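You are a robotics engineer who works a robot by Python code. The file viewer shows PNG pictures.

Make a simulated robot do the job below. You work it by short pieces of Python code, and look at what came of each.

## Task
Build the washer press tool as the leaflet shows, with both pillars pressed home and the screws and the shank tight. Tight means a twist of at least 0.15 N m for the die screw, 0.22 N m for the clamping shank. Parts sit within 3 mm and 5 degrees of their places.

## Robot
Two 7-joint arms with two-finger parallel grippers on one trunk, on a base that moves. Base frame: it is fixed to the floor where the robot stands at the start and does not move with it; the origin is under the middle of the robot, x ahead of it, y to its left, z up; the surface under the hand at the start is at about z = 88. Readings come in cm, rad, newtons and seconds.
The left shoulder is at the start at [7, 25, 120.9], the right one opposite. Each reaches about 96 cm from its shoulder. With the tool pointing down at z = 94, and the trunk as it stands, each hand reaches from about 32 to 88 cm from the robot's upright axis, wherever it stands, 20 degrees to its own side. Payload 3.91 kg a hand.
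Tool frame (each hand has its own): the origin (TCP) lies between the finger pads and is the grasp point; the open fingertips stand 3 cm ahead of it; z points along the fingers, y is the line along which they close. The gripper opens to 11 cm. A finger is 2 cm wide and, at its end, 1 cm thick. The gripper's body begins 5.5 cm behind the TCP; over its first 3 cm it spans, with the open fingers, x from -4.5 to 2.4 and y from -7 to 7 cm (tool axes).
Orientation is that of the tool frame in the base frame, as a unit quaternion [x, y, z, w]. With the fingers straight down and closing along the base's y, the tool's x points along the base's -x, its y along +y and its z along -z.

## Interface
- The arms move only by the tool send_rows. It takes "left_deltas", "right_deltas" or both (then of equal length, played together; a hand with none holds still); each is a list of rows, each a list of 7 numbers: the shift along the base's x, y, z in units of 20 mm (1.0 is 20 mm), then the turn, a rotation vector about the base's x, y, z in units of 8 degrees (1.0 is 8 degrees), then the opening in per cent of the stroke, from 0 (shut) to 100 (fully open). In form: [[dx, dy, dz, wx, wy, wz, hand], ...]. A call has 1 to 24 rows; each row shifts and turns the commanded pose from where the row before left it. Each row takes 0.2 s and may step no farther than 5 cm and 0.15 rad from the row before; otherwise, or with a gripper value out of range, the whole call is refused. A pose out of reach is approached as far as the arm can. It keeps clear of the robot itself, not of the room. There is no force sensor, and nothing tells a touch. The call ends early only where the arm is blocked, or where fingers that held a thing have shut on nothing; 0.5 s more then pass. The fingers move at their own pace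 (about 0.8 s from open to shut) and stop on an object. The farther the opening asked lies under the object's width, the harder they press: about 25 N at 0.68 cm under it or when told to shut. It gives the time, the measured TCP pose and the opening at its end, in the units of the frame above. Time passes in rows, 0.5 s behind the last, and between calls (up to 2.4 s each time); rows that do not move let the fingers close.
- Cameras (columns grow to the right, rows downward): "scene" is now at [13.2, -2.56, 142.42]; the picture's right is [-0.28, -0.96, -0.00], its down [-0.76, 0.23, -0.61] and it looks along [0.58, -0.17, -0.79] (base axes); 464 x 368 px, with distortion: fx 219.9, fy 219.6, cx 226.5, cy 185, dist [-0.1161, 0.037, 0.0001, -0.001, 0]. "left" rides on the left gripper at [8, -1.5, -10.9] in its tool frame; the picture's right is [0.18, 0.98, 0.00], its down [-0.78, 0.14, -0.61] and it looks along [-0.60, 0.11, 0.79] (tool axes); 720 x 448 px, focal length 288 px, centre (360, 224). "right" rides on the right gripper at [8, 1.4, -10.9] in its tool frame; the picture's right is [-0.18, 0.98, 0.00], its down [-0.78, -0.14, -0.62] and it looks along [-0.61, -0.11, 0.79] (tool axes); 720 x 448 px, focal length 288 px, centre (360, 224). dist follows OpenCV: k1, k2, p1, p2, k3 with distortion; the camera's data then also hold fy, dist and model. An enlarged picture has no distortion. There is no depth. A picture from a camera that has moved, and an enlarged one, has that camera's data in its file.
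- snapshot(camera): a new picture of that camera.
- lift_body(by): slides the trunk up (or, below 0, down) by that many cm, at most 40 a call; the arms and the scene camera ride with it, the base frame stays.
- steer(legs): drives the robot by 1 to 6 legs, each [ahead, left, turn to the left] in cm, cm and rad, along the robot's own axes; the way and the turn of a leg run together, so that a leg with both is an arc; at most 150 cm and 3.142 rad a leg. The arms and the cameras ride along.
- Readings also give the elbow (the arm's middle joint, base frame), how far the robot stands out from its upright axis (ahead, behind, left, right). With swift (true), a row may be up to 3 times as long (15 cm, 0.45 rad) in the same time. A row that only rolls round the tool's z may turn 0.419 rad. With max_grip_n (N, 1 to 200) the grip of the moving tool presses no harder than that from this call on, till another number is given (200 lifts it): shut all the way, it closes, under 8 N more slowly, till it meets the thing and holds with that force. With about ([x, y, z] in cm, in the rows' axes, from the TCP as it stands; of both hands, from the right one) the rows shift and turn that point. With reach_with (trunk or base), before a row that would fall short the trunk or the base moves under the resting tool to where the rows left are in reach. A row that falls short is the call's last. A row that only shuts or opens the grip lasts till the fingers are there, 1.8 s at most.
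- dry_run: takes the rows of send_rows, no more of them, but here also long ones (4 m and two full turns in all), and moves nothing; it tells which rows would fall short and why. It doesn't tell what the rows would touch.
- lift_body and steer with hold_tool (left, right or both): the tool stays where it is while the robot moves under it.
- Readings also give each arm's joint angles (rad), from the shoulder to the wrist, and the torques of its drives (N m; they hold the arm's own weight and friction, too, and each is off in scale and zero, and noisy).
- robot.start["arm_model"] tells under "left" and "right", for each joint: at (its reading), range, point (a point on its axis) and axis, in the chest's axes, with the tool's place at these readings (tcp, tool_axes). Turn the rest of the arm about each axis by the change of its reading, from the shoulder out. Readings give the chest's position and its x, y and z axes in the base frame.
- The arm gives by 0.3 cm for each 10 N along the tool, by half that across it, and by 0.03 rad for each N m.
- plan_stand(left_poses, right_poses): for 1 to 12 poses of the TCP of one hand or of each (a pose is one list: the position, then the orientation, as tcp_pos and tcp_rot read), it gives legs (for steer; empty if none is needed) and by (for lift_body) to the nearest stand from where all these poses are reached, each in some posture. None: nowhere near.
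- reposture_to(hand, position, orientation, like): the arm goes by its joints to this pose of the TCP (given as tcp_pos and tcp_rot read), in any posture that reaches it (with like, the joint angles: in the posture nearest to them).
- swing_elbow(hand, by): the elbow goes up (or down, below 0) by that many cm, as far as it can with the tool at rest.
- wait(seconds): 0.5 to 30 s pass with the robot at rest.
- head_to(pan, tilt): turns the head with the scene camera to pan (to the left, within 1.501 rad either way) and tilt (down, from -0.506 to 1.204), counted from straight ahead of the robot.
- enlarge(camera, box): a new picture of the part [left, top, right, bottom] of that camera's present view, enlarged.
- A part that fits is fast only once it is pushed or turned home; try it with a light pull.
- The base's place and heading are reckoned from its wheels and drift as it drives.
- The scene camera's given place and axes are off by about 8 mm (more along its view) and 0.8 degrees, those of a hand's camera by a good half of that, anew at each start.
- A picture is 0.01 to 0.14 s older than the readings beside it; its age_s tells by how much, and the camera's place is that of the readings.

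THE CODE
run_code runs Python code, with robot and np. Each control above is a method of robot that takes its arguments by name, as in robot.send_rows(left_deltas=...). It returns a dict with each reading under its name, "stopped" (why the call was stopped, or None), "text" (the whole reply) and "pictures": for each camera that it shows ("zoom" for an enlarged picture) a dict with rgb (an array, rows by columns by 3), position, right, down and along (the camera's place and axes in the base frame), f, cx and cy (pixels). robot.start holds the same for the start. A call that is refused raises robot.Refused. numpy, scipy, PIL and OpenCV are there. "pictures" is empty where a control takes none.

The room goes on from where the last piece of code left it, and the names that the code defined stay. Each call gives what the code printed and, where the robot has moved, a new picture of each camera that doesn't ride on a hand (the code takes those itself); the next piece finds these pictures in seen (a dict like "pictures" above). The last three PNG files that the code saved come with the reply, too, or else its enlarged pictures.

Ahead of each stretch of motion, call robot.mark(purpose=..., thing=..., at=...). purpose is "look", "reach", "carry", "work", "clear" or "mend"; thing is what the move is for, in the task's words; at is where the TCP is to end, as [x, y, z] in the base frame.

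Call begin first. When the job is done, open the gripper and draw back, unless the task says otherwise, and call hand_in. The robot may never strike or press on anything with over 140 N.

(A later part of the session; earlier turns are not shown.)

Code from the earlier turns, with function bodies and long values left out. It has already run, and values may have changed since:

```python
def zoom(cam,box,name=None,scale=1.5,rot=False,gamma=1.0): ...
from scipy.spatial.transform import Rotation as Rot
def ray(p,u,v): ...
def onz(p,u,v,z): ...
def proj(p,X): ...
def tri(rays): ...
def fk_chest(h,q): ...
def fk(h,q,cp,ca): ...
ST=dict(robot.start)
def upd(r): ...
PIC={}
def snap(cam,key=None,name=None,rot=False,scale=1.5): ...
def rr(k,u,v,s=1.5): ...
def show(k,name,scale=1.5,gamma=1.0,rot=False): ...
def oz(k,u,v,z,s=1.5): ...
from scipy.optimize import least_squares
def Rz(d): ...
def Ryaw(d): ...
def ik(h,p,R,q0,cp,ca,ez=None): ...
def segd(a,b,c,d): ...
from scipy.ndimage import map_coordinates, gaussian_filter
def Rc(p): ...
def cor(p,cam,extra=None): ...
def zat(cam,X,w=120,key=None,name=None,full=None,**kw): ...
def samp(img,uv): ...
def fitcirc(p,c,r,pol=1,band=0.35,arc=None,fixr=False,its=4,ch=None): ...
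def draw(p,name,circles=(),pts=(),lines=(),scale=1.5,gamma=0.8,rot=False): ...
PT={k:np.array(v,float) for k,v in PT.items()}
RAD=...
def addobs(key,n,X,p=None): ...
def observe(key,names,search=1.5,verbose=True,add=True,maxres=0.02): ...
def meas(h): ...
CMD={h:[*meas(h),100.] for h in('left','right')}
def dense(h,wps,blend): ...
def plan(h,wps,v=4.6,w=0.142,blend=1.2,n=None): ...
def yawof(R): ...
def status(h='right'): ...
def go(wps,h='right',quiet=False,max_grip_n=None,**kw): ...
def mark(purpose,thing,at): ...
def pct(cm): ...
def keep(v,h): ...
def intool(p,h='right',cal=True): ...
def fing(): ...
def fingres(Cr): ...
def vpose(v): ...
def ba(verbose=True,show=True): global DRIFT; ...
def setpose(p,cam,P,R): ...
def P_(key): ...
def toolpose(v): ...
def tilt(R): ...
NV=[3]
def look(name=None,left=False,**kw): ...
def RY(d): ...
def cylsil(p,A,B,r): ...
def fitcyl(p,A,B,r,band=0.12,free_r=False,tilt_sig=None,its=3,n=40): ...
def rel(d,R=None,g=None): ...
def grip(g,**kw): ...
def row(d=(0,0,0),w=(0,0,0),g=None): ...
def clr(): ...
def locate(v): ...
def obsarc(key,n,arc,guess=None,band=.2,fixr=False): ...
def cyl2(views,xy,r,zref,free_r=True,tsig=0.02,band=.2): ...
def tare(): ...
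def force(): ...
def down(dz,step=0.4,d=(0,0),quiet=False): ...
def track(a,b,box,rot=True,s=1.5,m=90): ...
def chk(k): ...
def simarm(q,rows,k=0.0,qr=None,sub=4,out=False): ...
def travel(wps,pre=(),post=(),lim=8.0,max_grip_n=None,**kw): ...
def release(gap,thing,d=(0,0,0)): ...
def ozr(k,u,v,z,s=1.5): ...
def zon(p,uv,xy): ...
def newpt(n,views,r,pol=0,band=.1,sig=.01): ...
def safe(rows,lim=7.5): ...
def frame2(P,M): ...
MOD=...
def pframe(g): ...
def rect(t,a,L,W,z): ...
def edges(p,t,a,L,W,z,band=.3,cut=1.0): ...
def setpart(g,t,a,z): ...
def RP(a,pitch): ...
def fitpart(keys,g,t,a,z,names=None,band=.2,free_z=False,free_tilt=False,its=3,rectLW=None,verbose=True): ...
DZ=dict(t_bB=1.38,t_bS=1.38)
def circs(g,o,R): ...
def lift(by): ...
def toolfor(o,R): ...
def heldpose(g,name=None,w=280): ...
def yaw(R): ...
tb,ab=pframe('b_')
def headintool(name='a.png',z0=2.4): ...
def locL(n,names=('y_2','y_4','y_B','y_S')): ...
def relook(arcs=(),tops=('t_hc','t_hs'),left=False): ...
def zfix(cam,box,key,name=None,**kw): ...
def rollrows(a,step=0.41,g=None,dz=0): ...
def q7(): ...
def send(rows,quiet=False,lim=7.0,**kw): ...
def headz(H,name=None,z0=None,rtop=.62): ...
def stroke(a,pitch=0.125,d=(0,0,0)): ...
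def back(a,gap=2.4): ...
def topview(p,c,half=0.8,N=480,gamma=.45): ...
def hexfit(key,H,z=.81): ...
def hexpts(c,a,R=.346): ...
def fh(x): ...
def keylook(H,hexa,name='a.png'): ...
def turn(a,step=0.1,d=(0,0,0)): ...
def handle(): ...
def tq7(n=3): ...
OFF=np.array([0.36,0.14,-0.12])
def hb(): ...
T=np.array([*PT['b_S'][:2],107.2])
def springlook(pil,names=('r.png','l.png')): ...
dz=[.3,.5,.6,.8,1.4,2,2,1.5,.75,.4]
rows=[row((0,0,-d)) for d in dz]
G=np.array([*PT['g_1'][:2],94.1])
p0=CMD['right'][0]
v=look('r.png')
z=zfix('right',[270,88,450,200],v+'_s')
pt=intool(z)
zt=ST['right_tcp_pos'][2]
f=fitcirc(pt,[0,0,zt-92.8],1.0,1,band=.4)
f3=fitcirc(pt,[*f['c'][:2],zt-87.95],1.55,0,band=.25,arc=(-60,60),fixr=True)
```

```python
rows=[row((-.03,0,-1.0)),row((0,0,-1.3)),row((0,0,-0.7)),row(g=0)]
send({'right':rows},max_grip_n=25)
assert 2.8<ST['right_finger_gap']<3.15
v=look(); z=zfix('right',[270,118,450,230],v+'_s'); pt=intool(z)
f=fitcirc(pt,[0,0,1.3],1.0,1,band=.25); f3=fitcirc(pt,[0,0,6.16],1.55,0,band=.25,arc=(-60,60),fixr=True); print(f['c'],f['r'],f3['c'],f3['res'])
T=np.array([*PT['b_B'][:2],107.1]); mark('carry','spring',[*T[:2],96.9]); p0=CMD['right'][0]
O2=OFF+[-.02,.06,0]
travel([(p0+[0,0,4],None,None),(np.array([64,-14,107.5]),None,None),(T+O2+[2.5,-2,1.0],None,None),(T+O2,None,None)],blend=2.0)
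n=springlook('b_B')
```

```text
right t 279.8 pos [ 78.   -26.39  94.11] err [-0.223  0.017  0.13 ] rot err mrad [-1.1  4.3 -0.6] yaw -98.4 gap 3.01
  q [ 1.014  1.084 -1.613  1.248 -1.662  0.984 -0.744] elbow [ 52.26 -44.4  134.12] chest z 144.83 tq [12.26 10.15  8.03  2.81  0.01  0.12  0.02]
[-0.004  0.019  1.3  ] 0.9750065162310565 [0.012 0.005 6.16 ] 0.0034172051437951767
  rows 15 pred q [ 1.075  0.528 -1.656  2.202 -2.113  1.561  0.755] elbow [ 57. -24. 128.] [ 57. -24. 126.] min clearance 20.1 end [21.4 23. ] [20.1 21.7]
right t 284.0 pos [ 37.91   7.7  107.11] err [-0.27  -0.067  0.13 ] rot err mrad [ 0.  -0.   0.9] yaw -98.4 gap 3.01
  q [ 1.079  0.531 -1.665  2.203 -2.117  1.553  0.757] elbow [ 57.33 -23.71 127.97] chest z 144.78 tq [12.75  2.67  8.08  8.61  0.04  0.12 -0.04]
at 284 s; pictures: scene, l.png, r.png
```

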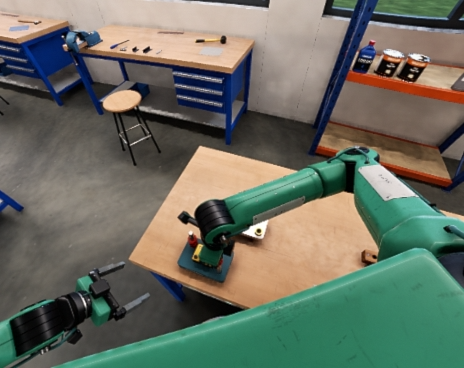

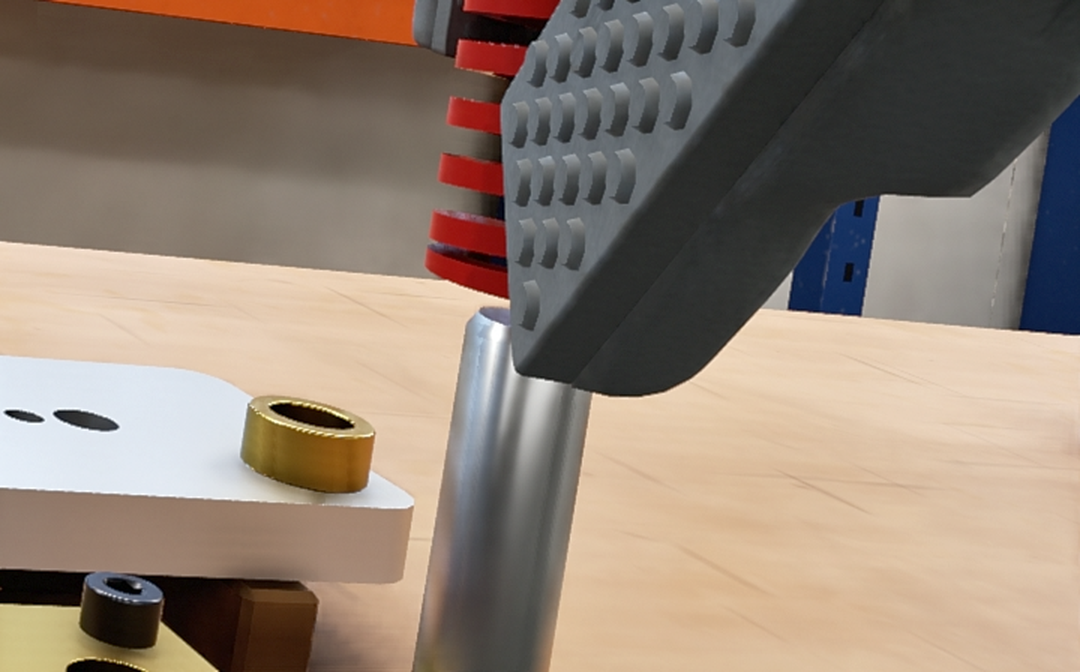

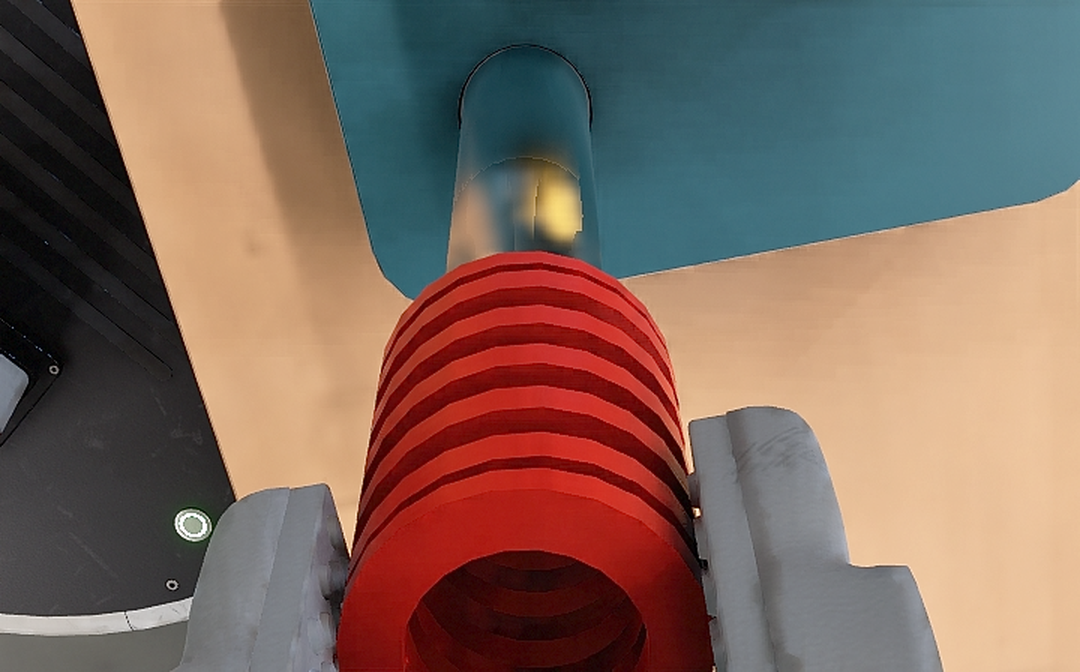

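```python
tare()
dz=[.15,.3,.4,.5,.5]
rows=[row((0,0,-d)) for d in dz]; rows[0][0]+=-.03/2; rows[0][1]+=-.07/2
send({'right':rows}); F=force()
n=springlook('b_B')
```

```text
right t 285.5 pos [ 37.88   7.5  105.4 ] err [-0.27  -0.197  0.27 ] rot err mrad [0.2 2.8 0.9] yaw -98.4 gap 3.01
  q [ 1.052  0.534 -1.686  2.18  -2.155  1.527  0.745] elbow [ 57.43 -24.26 127.29] chest z 144.78 tq [11.84  2.46  7.83  8.7  -0.27  0.49  0.01]
  force on tool N [-0.2  0.6  0.6] dtq7 0.05
at 285 s; pictures: scene, l.png, r.png
```

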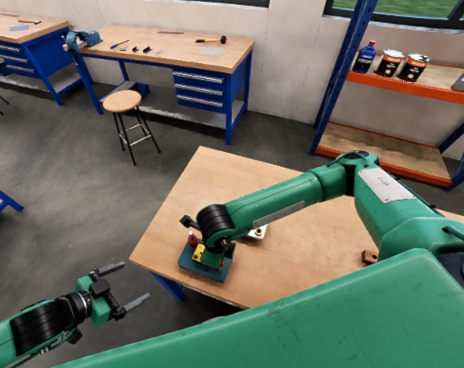

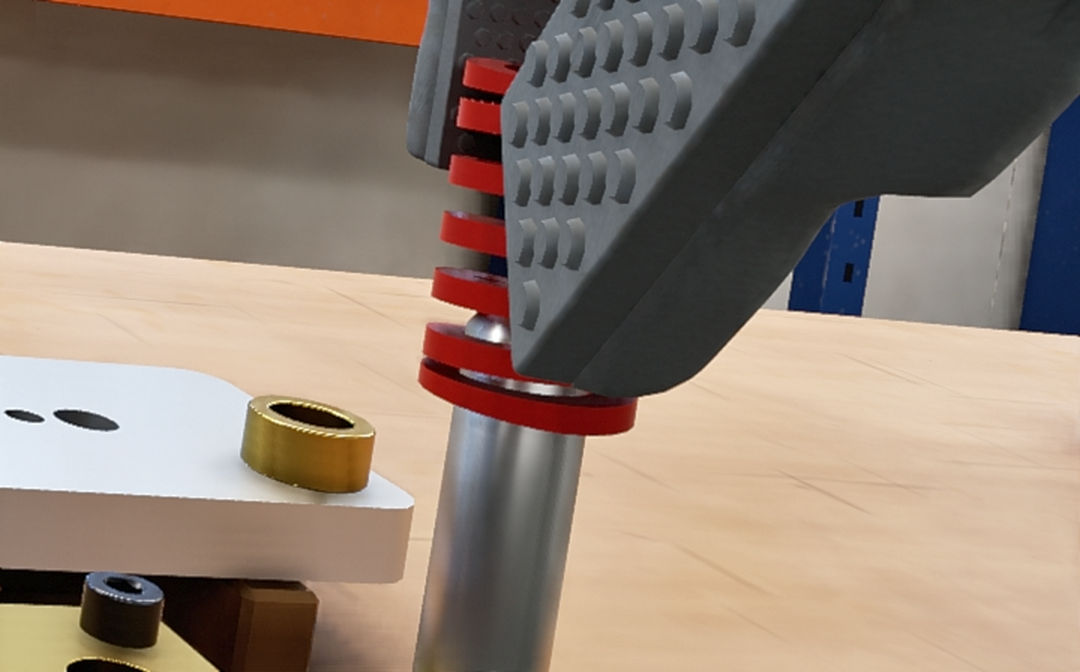

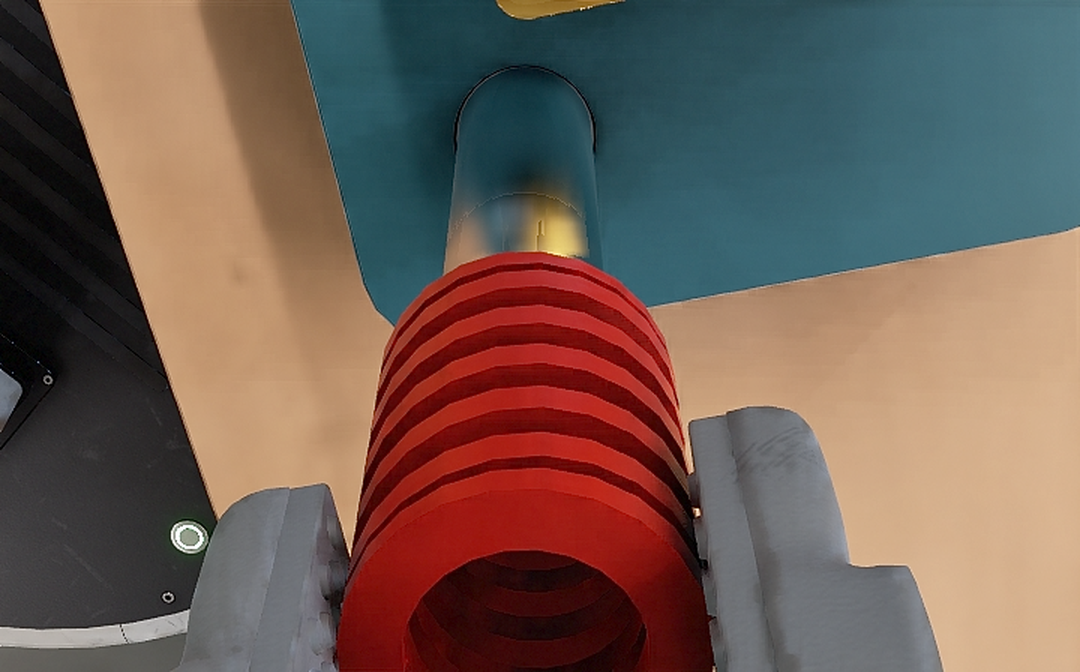

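```python
dz=np.array([.6,1.2,1.6,1.6,1.5,1.0,.55,.28]); dz*= (CMD['right'][0][2]-96.82)/dz.sum()
rows=[row((0,.005,-d)) for d in dz]
send({'right':rows}); force()
v=look('r.png',left=True); zat('left',[*PT['b_B'][:2],94],w=170,name='l.png',rot=True,gamma=.8);
```

```text
right t 287.4 pos [37.85  7.58 96.87] err [-0.3   -0.157  0.05 ] rot err mrad [ 0.  -0.   0.9] yaw -98.4 gap 3.01
  q [ 0.942  0.513 -1.759  2.026 -2.295  1.405  0.689] elbow [ 55.11 -24.48 123.5 ] chest z 144.78 tq [11.68  2.36  7.5   9.78 -0.18  0.14 -0.01]
  force on tool N [ 1.6  0.7 -0.7] dtq7 0.03
at 287 s; pictures: scene, r.png, l.png
```

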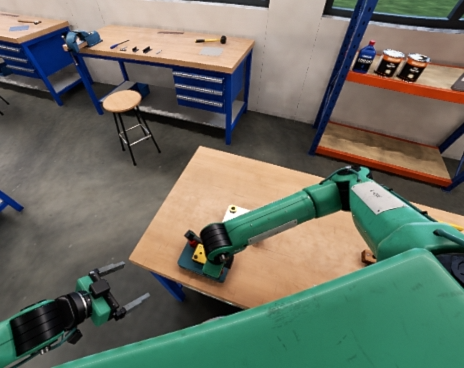

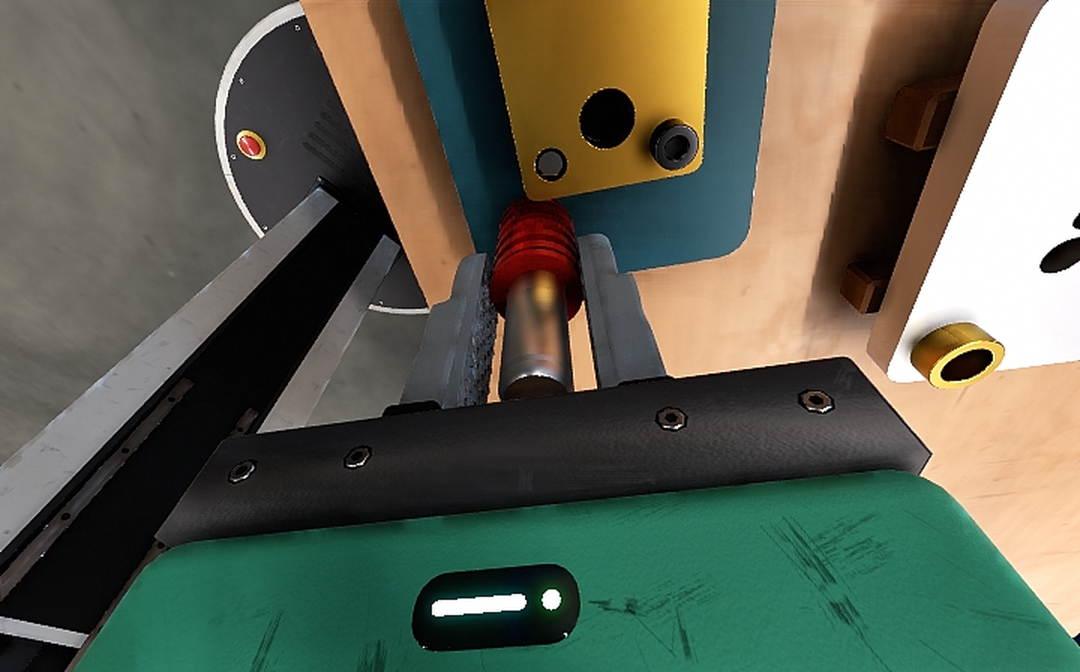

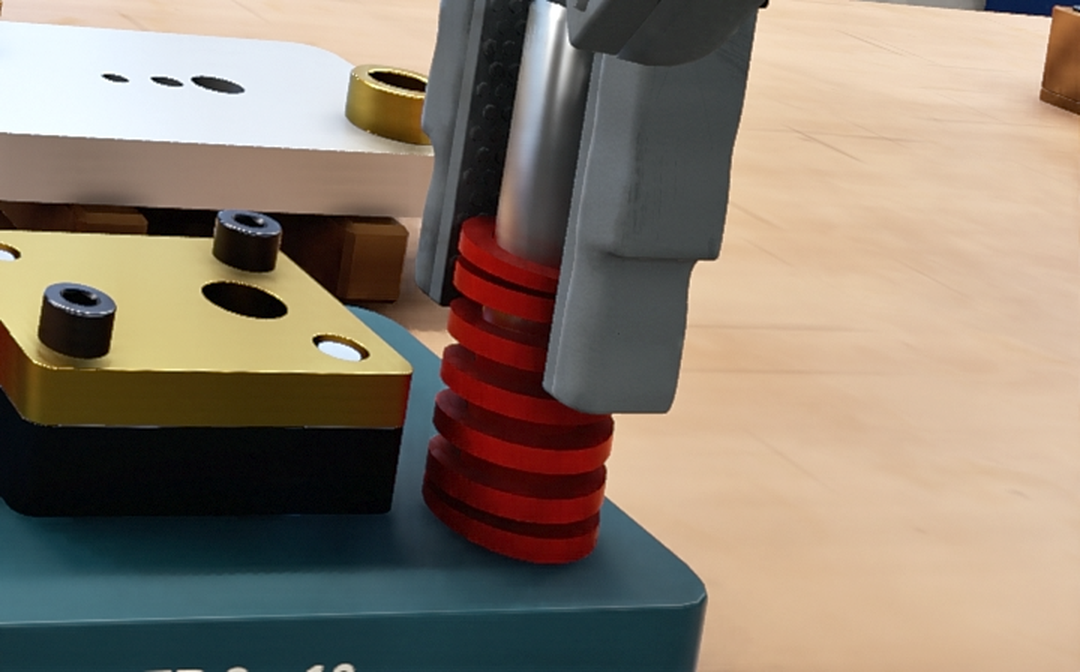

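```python
release(5.2,'spring')
print(pframe('t'),{k:(MOD[k],DZ.get(k),RAD[k]) for k in MOD if k.startswith('t')})
G=np.array([*PT['t_hc'][:2],92.2]); mark('reach','top plate',G)
p0=CMD['right'][0]
travel([(p0+[0,0,8.5],None,None),(G+OFF+[-6,2,12.5],RY(-98.2),100),(G+OFF+[0,0,7],RY(-98.2),100),(G+OFF+[0,0,3.6],None,100)],blend=1.5)
v=look('r.png',left=True); zat('left',PT['t_hc'],w=160,name='l.png',rot=True,gamma=.8,key=f'L{NV[0]}_t');
```

```text
t [58.239  1.775] 81.94 max err 0.008 z 91.95
(array([58.239,  1.775]), np.float64(81.94453379515527)) {'t_bB': ((-6, 3), 1.38, 1), 't_bS': ((6, -3), 1.38, 0.85), 't_hb': ((-1.7, 0), None, 0.85), 't_hc': ((0, 0), None, 0.5), 't_hs': ((1.7, 0), None, 0.43)}
  rows 10 pred q [ 1.046  0.748 -1.682  1.731 -2.055  1.192  0.155] elbow [ 57. -32. 130.] [ 56. -32. 129.] min clearance 18.7 end [22.  23.7] [21.5 23.4]
right t 290.8 pos [58.35  1.79 95.89] err [-0.246 -0.125  0.21 ] rot err mrad [-1.5 -1.3 -2.6] yaw -98.4 gap 10.93
  q [ 1.037  0.749 -1.665  1.733 -2.061  1.201  0.154] elbow [ 56.45 -32.59 129.29] chest z 144.9 tq [13.82  5.84  8.56  7.13 -0.12  0.21  0.04]
at 291 s; pictures: scene, r.png, l.png
```

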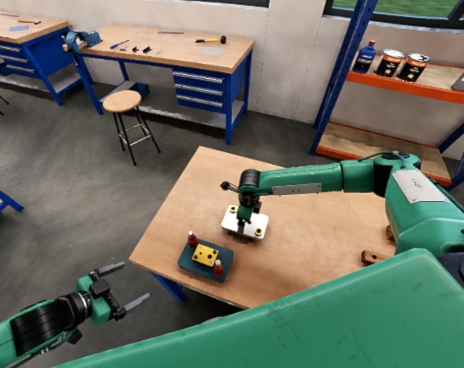

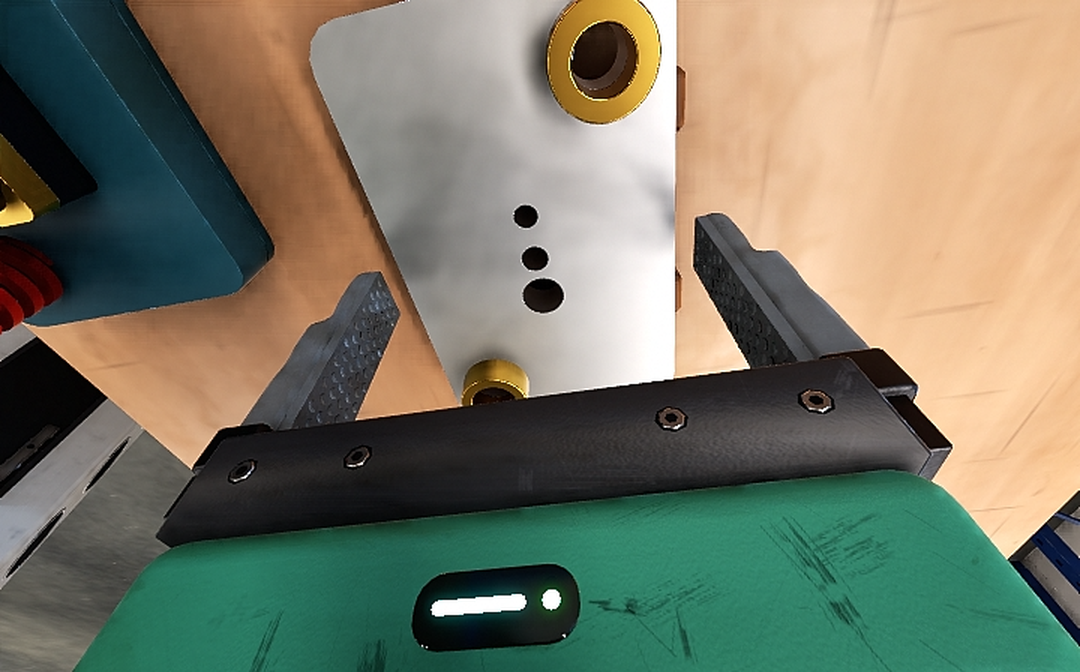

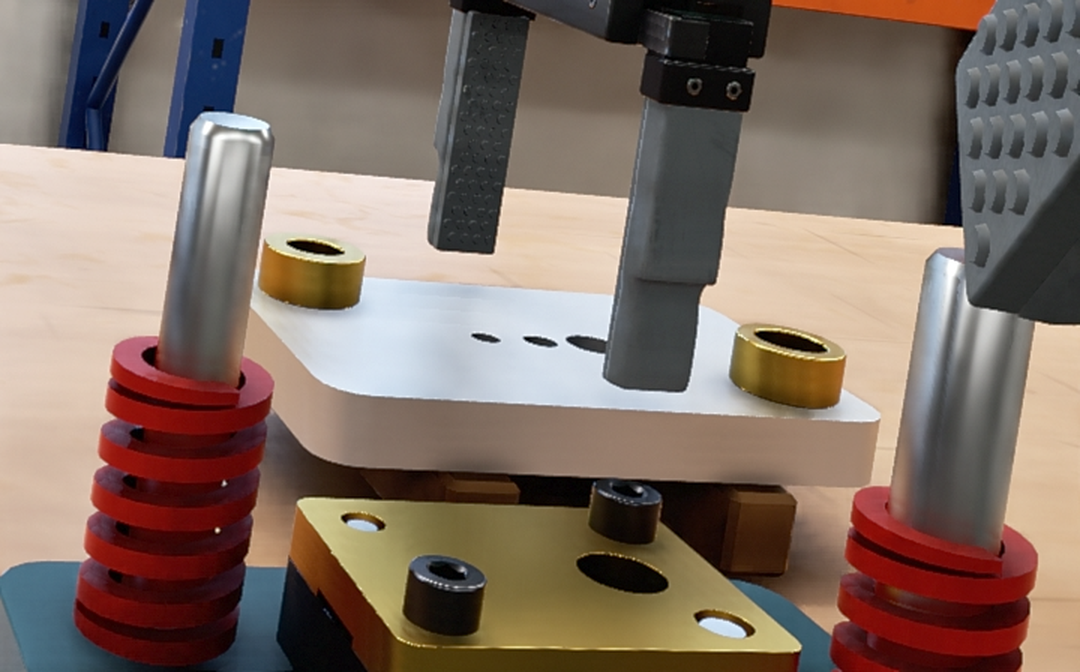

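```python
def plateintool(z0,name=None,R0=None,o0=(0,0)):
    v=look()
    a=zfix('right',[295,125,415,225][:2]+[425,235],v+'_a'); b=zfix('right',[335,0,475,130],v+'_b'); c=zfix('right',[225,90,485,252],v+'_c')
    ps=[intool(a),intool(b)]
    o,R=fitpart(ps,'t',o0,np.diag([1.,-1,-1]) if R0 is None else R0,z0,names=['t_hb','t_hc','t_hs','t_bS'],band=.25,free_z=True,free_tilt=True,its=4)
    return v,o,R
v,o,R=plateintool(3.9)
pc=intool(PIC[v+'_c']); img=gaussian_filter(pc['rgb'].astype(float),(.8,.8,0))
for sgn in(1,-1):
    xs=np.linspace(-2,2,21); ys=np.linspace(4.9,5.5,121)*sgn
    X=o+np.stack([np.repeat(xs,121),np.tile(ys,21),np.zeros(21*121)],1)@R.T
    g=np.linalg.norm(np.gradient(samp(img,proj(pc,X)).reshape(21,121,3),axis=1),axis=2); print(sgn,np.round(ys[np.nan_to_num(g).argmax(1)],2))
draw(pc,'z.png',lines=[[[1,s*5.5,3],[-1,s*5.5,3],[-1,s*5.5,0],[1,s*5.5,0],[1,s*5.5,3]] for s in(1,-1)]+[[[1,s*5.5,o[2]],[-1,s*5.5,o[2]]] for s in(1,-1)]); show(v+'_b','b.png')
```

```text
t origin [ 0.011 -0.06   3.807] yaw -0.39 normal mrad [-15.9 -29.6] dr -0.003 res 0.0043
1 [5.25 5.26 5.26 5.25 5.24 5.24 5.24 5.24 5.25 5.24 5.24 5.24 5.23 5.22 5.24 5.23 5.23 5.22 5.22 5.22 5.22]
-1 [-5.12 -5.12 -5.12 -5.11 -5.11 -5.12 -5.11 -5.11 -5.11 -5.11 -5.11 -5.12 -5.12 -5.12 -5.12 -5.12 -5.12 -5.12 -5.12 -5.12 -5.11]
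at 291 s; pictures: z.png, b.png
```

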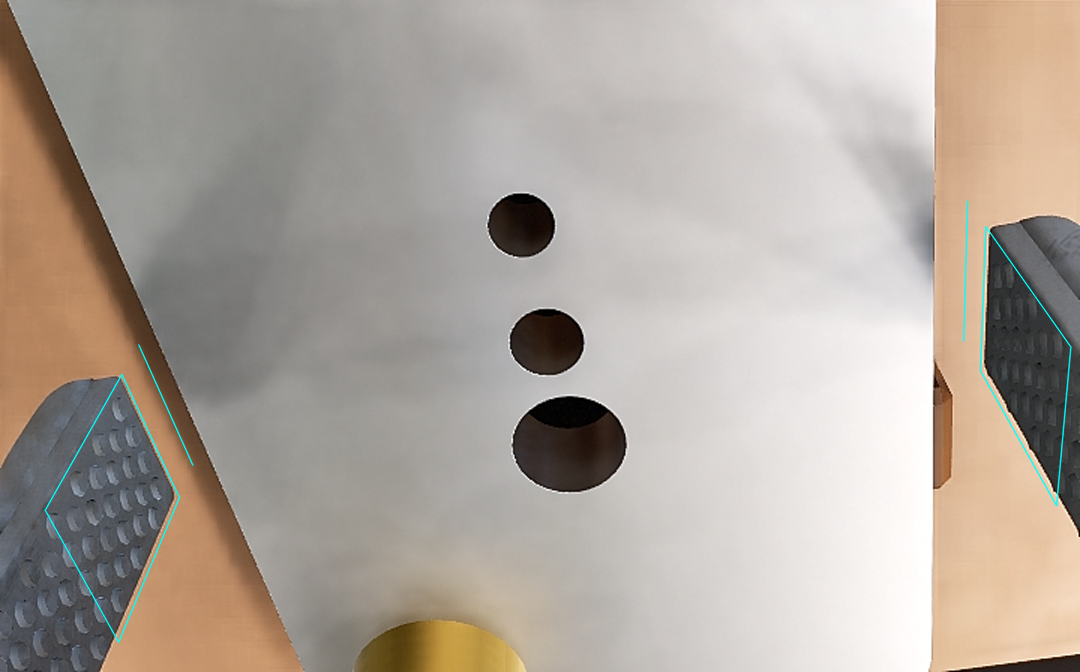

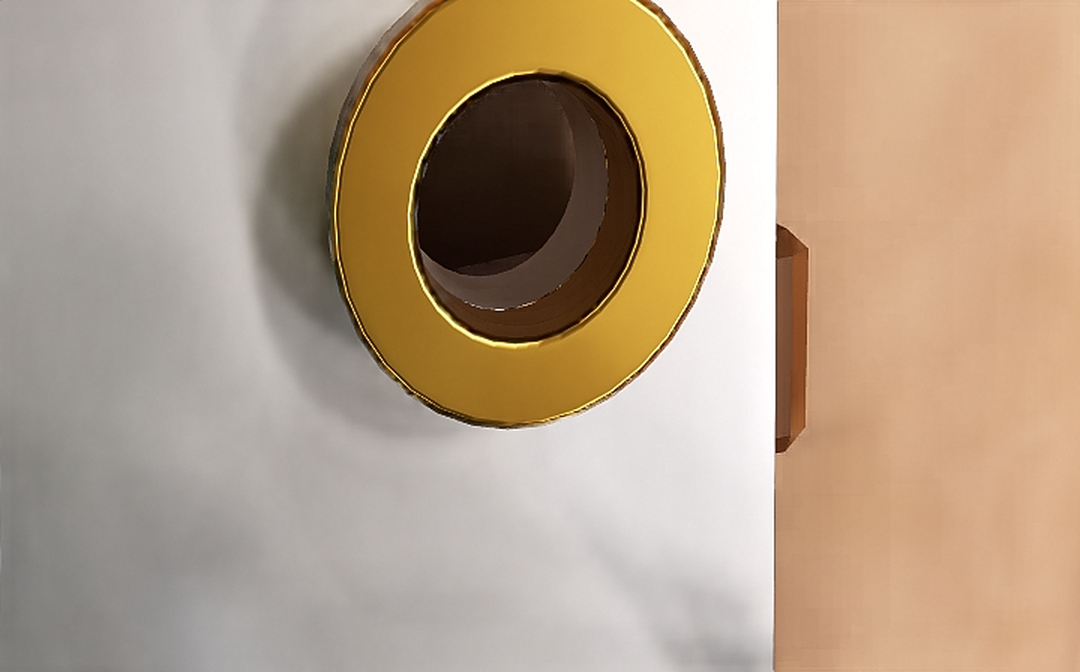

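```python
tare()
dz=np.array([.3,.5,.6,.9,1.0,.5])
rows=[row((0,0,-d)) for d in dz]; rows[0]=row((-.05,0.01,-dz[0]),(0,0,np.radians(.25)))
send({'right':rows}); F=force()
assert abs(F[2])<5
send({'right':[row(g=0)]},max_grip_n=200)
v=look('r.png',left=True); zat('left',PT['t_hc'],w=160,name='l.png',rot=True,gamma=.8,key=f'L{NV[0]}_t'); force()
```

```text
right t 292.3 pos [58.04  1.79 92.03] err [-0.506 -0.135  0.15 ] rot err mrad [-1.5 -1.3 -7. ] yaw -98.4 gap 10.93
  q [ 0.986  0.712 -1.679  1.653 -2.093  1.145  0.138] elbow [ 56.16 -31.25 127.38] chest z 144.9 tq [13.9   5.91  8.31  6.89 -0.18  0.14 -0.03]
  force on tool N [-0.4 -0.2  0.9] dtq7 -0.07
right t 293.3 pos [58.04  1.75 92.05] err [-0.506 -0.175  0.17 ] rot err mrad [-2.8  0.2 -0. ] yaw -98.0 gap 10.4
  q [ 0.986  0.714 -1.679  1.655 -2.093  1.147  0.131] elbow [ 56.13 -31.6  127.15] chest z 144.9 tq [13.38  5.94  7.92  7.01  0.12  0.42 -0.06]
  force on tool N [0.7 0.9 0.4] dtq7 -0.10
at 293 s; pictures: scene, r.png, l.png
```

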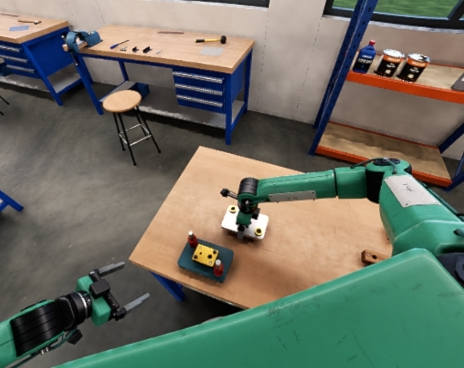

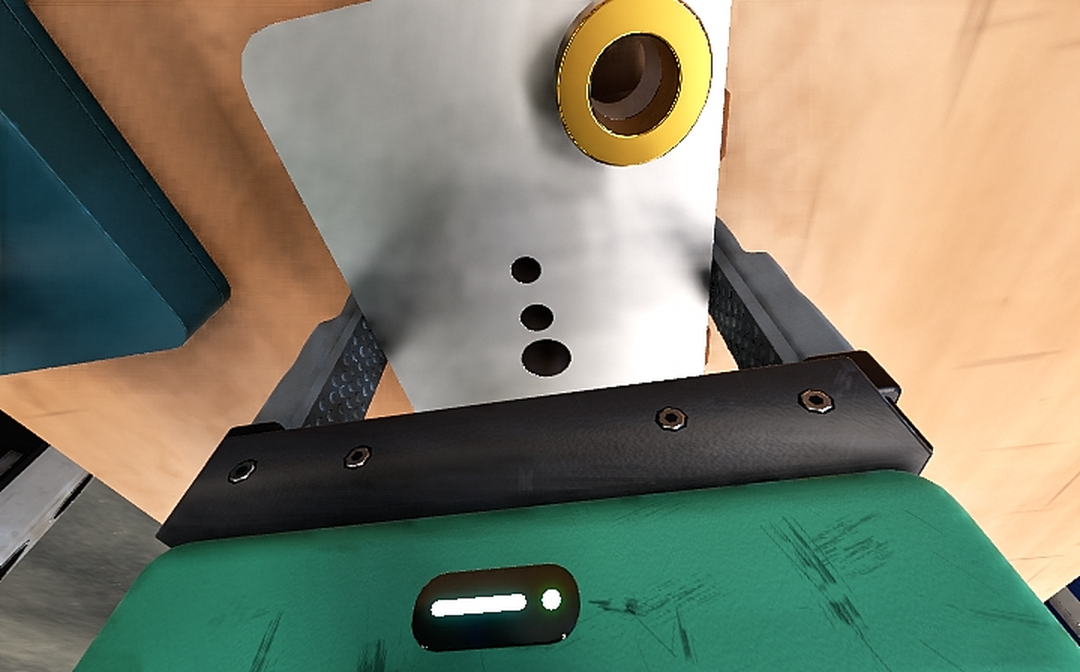

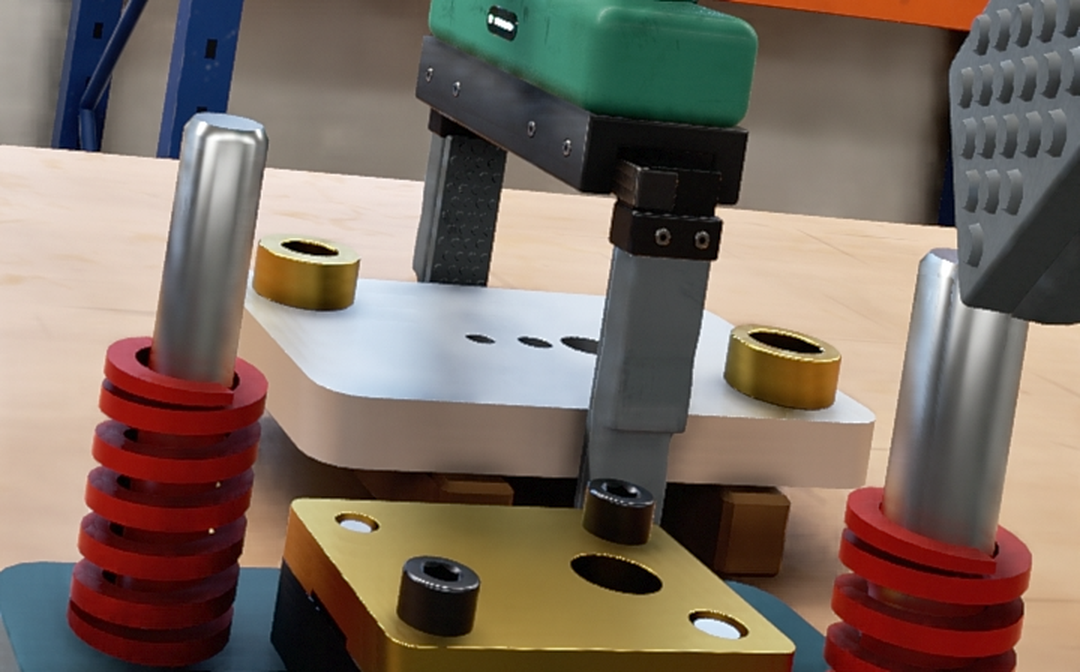

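```python
def fitrig(views,o,R,band=.2,its=4,free=(1,1,1,1,1,1),verbose=True,tag=''):
    """views: [(pic,[('c',centre,r,(a0,a1)) | ('l',A,B,normal)])] in part coords"""
    o=np.array(o,float); free=np.array(free,float); imgs=[gaussian_filter(np.sqrt(p['rgb'].astype(float)+4),(.8,.8,0)) for p,_ in views]
    for it in range(its):
        O=[];D=[];X0=[];Tn=[];Nn=[];Id=[]
        for iv,((p,fs),img) in enumerate(zip(views,imgs)):
            for jf,ft in enumerate(fs):
                if ft[0]=='c':
                    a=np.radians(np.linspace(*ft[3],40,endpoint=False)); N=np.stack([np.cos(a),np.sin(a),0*a],1); X=np.array(ft[1])+ft[2]*N; T_=np.cross([0,0,1],N)
                else:
                    A,B=np.array(ft[1],float),np.array(ft[2],float); X=A+np.linspace(0,1,40)[:,None]*(B-A); T_=np.tile((B-A)/np.linalg.norm(B-A),(40,1))
                Xw=o+X@R.T; Tw=T_@R.T; Nw=np.cross(Tw,Xw-p['position']); Nw/=np.linalg.norm(Nw,axis=1)[:,None]
                s=np.linspace(-band,band,61); Q=Xw[:,None]+s[None,:,None]*Nw[:,None]
                g=np.linalg.norm(np.gradient(samp(img,proj(p,Q.reshape(-1,3))).reshape(40,61,3),axis=1),axis=2); ok=~np.isnan(g).any(1)
                if ok.sum()<6: continue
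                k=gaussian_filter(g[ok],(1,1.5)).argmax(1); E=Q[ok][np.arange(ok.sum()),k]
                O+=[p['position']]*len(E); D+=list(E-p['position']); X0+=list(X[ok]); Tn+=list(T_[ok]); Id+=[(iv,jf)]*len(E)
        O,D,X0,Tn=map(np.array,(O,D,X0,Tn))
        def pose(x): x=x*free; return o+x[:3],Rot.from_rotvec(x[3:]).as_matrix()@R
        def f(x):
            o2,R2=pose(x); N=np.cross(Tn@R2.T,D); N/=np.linalg.norm(N,axis=1)[:,None]; return ((o2+X0@R2.T-O)*N).sum(1)
        s=least_squares(f,np.zeros(6),loss='cauchy',f_scale=.02); o,R=pose(s.x); band=max(band*.55,.05)
    if verbose:
        ids=sorted(set(Id)); print(tag,'o',o,'yaw %.2f'%np.degrees(np.arctan2(R[1,0],R[0,0])),'normal mrad',(R[:2,2]*1e3).round(1),'res',np.array([np.median(s.fun[[i==j for j in Id]]) for i in ids]).round(3))
    return o,R
FH=[('c',(-1.7,0,0),.84,(0,360)),('c',(0,0,0),.505,(0,360)),('c',(1.7,0,0),.43,(0,360))]
FB=[('c',(6,-3,1.38),.86,(0,360))]
FL=[('l',(1.5,5.2,0),(6.8,5.2,0)),('l',(8.2,3.8,0),(8.2,1,0)),('l',(-4,5.2,0),(-2.5,5.2,0))]
FR=[('l',(1.5,-5.2,0),(6.5,-5.2,0)),('l',(-4,-5.2,0),(-2.5,-5.2,0))]
def plateintool(o=(0,0,.1),R=np.diag([1.,-1,-1]),left=False):
    v=look(left=left)
    a=zfix('right',[285,165,435,258],v+'_a'); b=zfix('right',[340,0,520,112],v+'_b'); c=zfix('right',[140,0,330,280],v+'_c'); d=zfix('right',[400,0,560,260],v+'_d')
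    o,R=fitrig([(intool(a),FH),(intool(b),FB),(intool(c),FL),(intool(d),FR)],o,R,tag='in tool')
    return v,o,R
v,oH0,RH0=plateintool()
mark('carry','top plate',[*tb[:2],97.6]); tare()
send({'right':[row((0,0,d)) for d in(.3,.7,1.2,1.2,.6)]}); force()
v,oH,RH=plateintool(oH0,RH0); show(v,'r.png'); zat('left',PT['t_hc']+[0,0,2],w=160,name='l.png',rot=True,gamma=.8);
```

```text
in tool o [-0.059 -0.008  0.12 ] yaw 0.15 normal mrad [-2.3 -2.2] res [-0.011  0.003 -0.002  0.012 -0.    -0.    -0.001 -0.    -0.002]
right t 294.8 pos [58.4   1.98 96.1 ] err [-0.146  0.055  0.22 ] rot err mrad [-3.9  4.5 -0. ] yaw -98.0 gap 10.4
  q [ 1.049  0.749 -1.676  1.738 -2.053  1.204  0.154] elbow [ 56.73 -32.52 129.41] chest z 144.89 tq [16.49  4.97 11.18  8.31 -0.13  0.12 -0.04]
  force on tool N [-0.5 -2.  -7.1] dtq7 0.02
in tool o [-0.061 -0.007  0.124] yaw 0.13 normal mrad [-3.  -2.1] res [-0.01   0.005 -0.     0.012  0.002  0.    -0.002  0.001 -0.003]
at 295 s; pictures: scene, r.png, l.png
```

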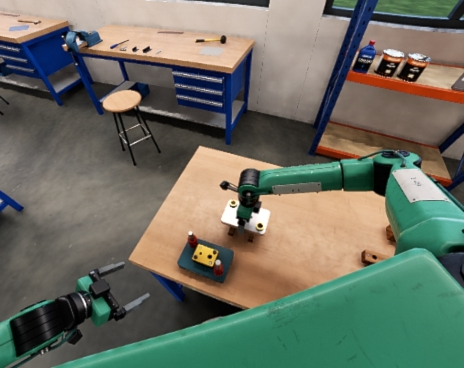

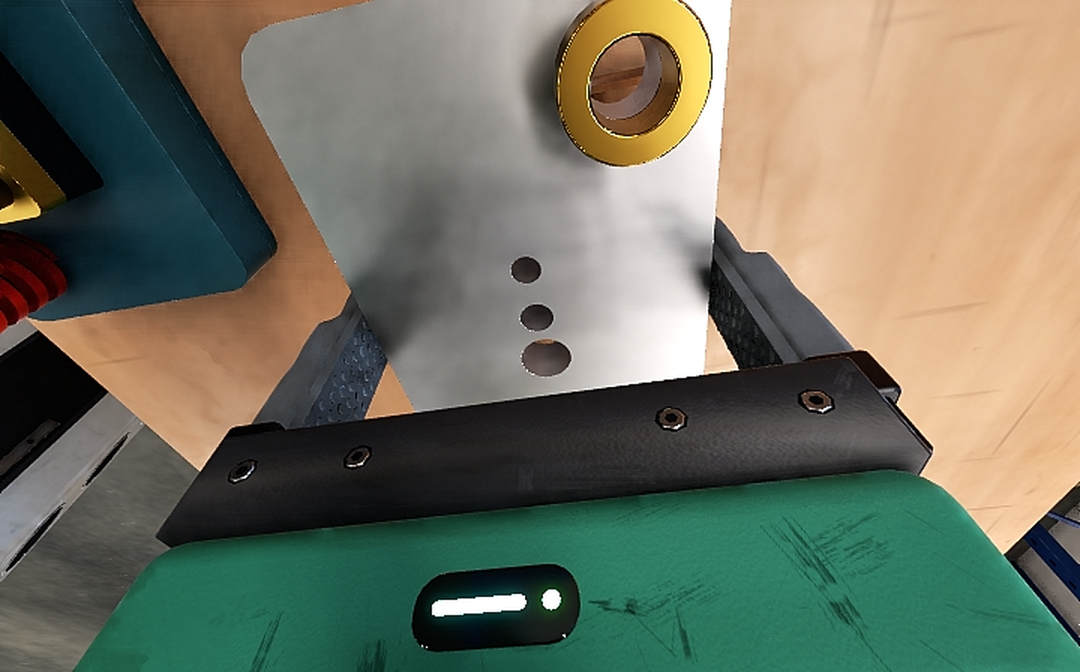

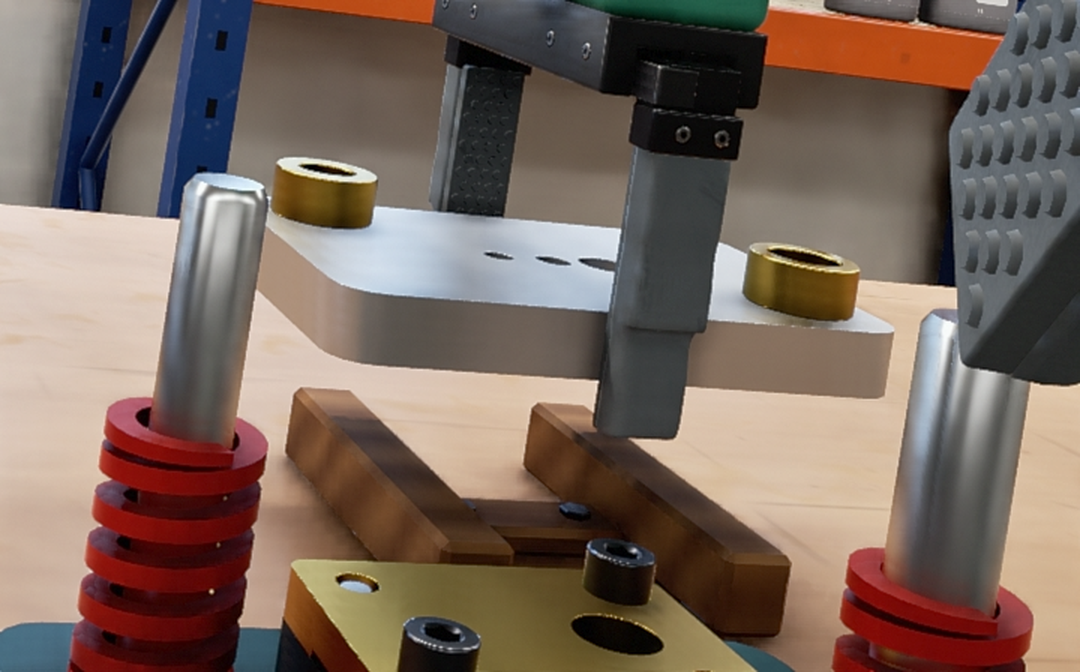

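```python
C=(PT['b_B']+PT['b_S'])/2; print(C,np.degrees(np.arctan2(*(PT['b_S']-PT['b_B'])[1::-1]))+np.degrees(np.arctan2(3,6)))
Rt=RY(-97.95); T=np.array([C[0],C[1],103.0])-Rt@[oH[0],oH[1],0]; O2=np.array([.30,.13,-.15]); p0=CMD['right'][0]
travel([(p0+[-1.5,1,9.5],None,None),(T+O2+[0,0,2.6],None,None),(T+O2,None,None)],blend=2.0,v=3.0)
v,oH,RH=plateintool(oH,RH,left=True); n=NV[0]; show(v,'r.png'); show(v+'_b','b.png',gamma=.7); zat('left',[*C[:2],101],w=170,name='l.png',rot=True,gamma=.8,key=f'L{n}_t');
```

```text
[41.651 13.091 90.718] 81.95674392928554
  rows 12 pred q [ 1.079  0.435 -1.677  1.959 -2.105  1.466  0.63 ] elbow [ 57. -20. 127.] [ 57. -20. 127.] min clearance 21.1 end [21.5 24.7] [21.1 24.2]
right t 298.2 pos [ 41.63  13.25 102.94] err [-0.337 -0.03   0.09 ] rot err mrad [-4.1  1.7 -0. ] yaw -98.0 gap 10.4
  q [ 1.073  0.436 -1.672  1.962 -2.11   1.47   0.627] elbow [ 57.1  -20.04 127.22] chest z 144.88 tq [15.13  1.67 10.94  9.53 -0.15  0.18 -0.03]
in tool o [-0.059 -0.008  0.126] yaw 0.15 normal mrad [-4.  -0.9] res [-0.012  0.003 -0.001  0.008  0.002  0.002 -0.002  0.002 -0.005]
at 298 s; pictures: scene, r.png, b.png, l.png
```

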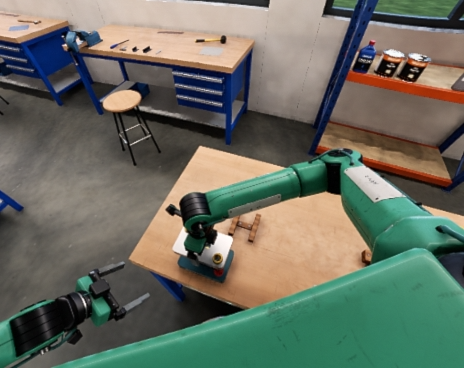

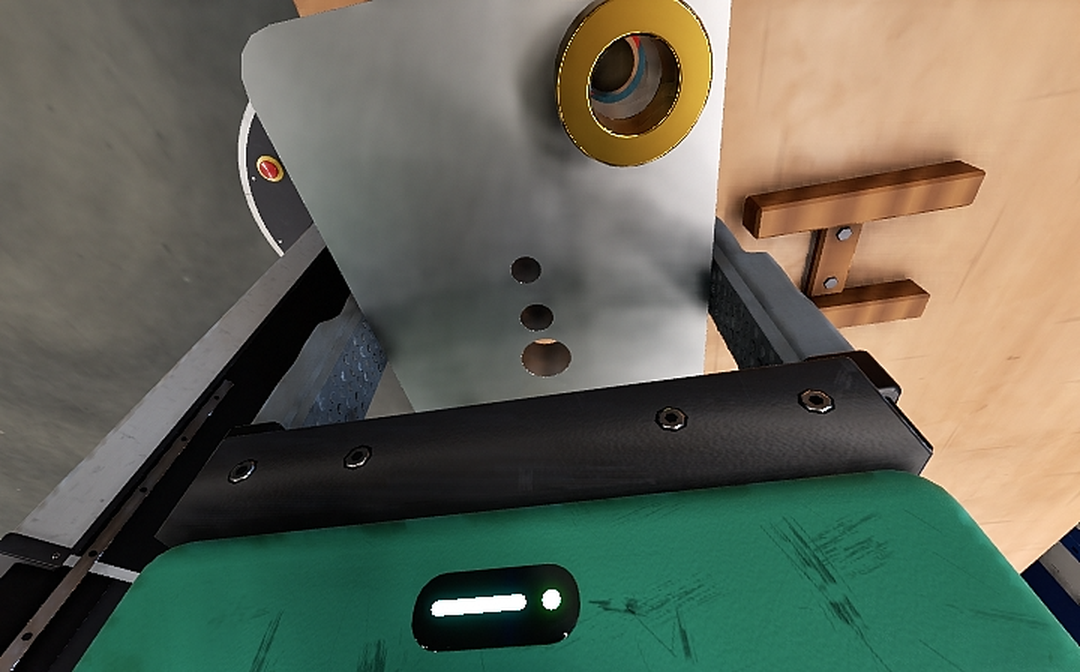

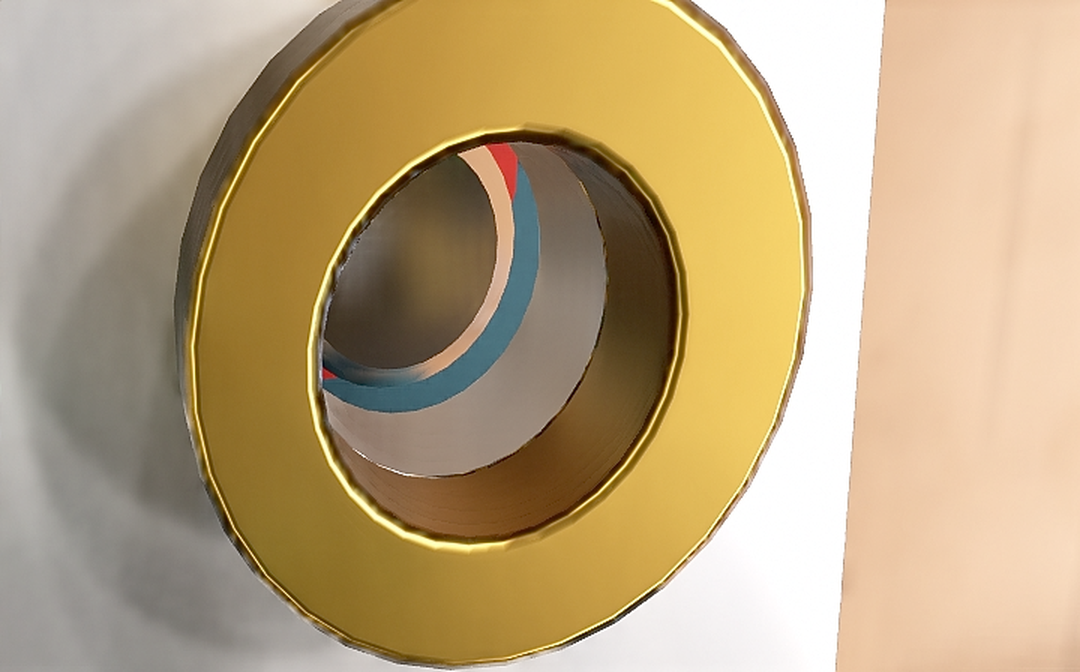

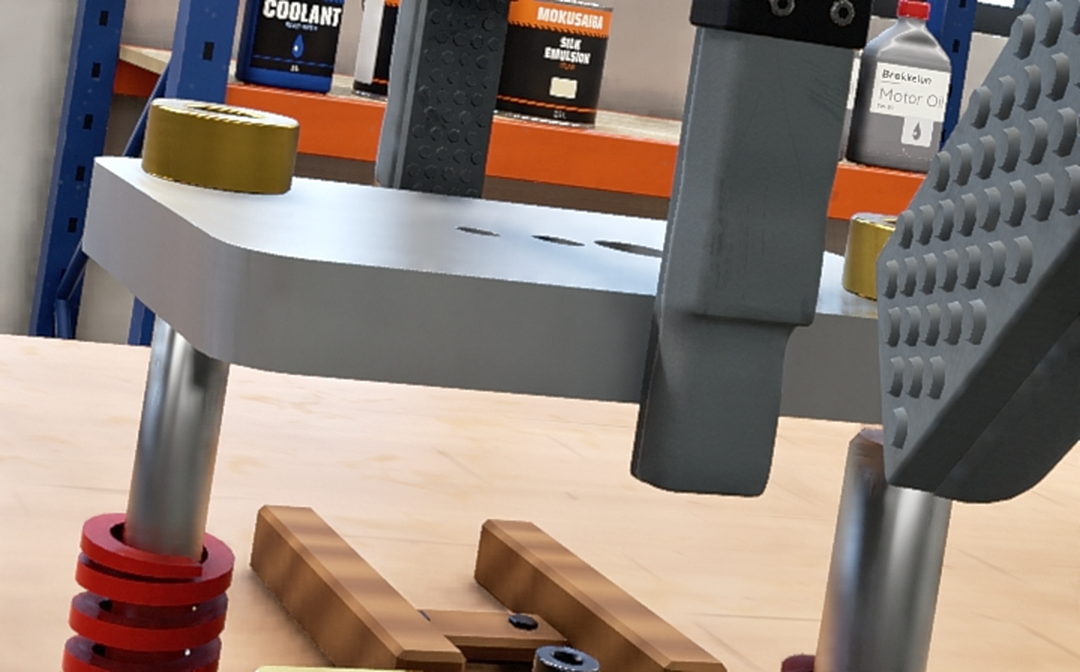

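```python
def boreview(v,oH,RH,zt=None,name='b.png'):
    z=zfix('right',[365,15,485,90],v+'_e'); p=intool(z); zt=ST['right_tcp_pos'][2]-100.37 if zt is None else zt; out=[]
    cs=[]
    for dz_,r_ in((0,.85),(-1.8,.85)):
        c=oH+RH@[6,-3,dz_]
        if c[2]<zt:
            f=fitcirc(p,c,r_,0,band=.08,arc=(75,205)); print(' bore',dz_,c,f['c'],'r %.3f res %.4f'%(f['r'],f['res'])); cs.append((f['c'],f['r']))
    c=oH+RH@[6,-3,oH[2]-zt]; best=None
    for dx in(-.1,0,.1):
        for dy in(-.1,0,.1):
            f=fitcirc(p,c+[dx,dy,0],.65,1,band=.12,arc=(70,170),fixr=True)
            if best is None or f['res']<best['res']: best=f
    f=best; f2=fitcirc(p,f['c']+[0,0,.15],.8,0,band=.05,arc=(70,210),fixr=True)
    print(' pillar top',f['c'],'res %.4f'%f['res'],'rim',f2['c'],'res %.4f'%f2['res'],' pillar-bore (tool)',(f['c']-c)[:2],(f2['c']-c)[:2],' world',(CMD['right'][1]@(f2['c']-c))[:2])
    draw(p,name,cs+[(f['c'],.65),(f2['c'],.8)],gamma=.6)
boreview(v,oH,RH)
zat('left',[*C[:2],95],w=230,key=f'L{n}_b',name='l.png',rot=True,gamma=.7); locL(n)
zat('left',[*PT['b_S'][:2],100],w=140,key=f'L{n}_s'); zat('left',[*PT['b_B'][:2],100],w=160,key=f'L{n}_g')
p=P_(f'L{n}_s'); a=fitcyl(p,[*PT['b_S'][:2],96.5],[*PT['b_S'][:2],99],.8,tilt_sig=0,band=.2); b=fitcyl(p,[*PT['b_S'][:2],103.1],[*PT['b_S'][:2],103.9],1.5,tilt_sig=0,band=.3)
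def lat(p,X,Y):
    d=X-p['position']; d[2]=0; e=Y-p['position']; e[2]=0; return np.cross(d,e)[2]/np.linalg.norm(e),np.array([-d[1],d[0]])/np.linalg.norm(d)
print(a['A'],b['A'],a['res'],b['res'],'bush left of pillar by',lat(p,a['A'],b['A']))
```

```text
bore 0 [5.933 3.007 0.099] [5.938 3.005 0.099] r 0.837 res 0.0015
 bore -1.8 [5.94  3.009 1.899] [5.934 3.012 1.899] r 0.826 res 0.0015
 pillar top [5.899 3.038 2.543] res 0.0014 rim [5.919 3.026 2.693] res 0.0030  pillar-bore (tool) [-0.043  0.029] [-0.024  0.017]  world [ 0.013 -0.026]
locate L85 2 pts, maxres 4.5 mrad [ 1.5 -0.7  0. ] cm [ 0.209 -0.203 -0.029]
[45.792 18.378 96.5  ] [ 45.506  18.56  103.1  ] 0.001022533562576311 0.003473973215968762 bush left of pillar by (np.float64(0.037196891459777594), array([0.442, 0.897]))
at 298 s; pictures: b.png, l.png
```

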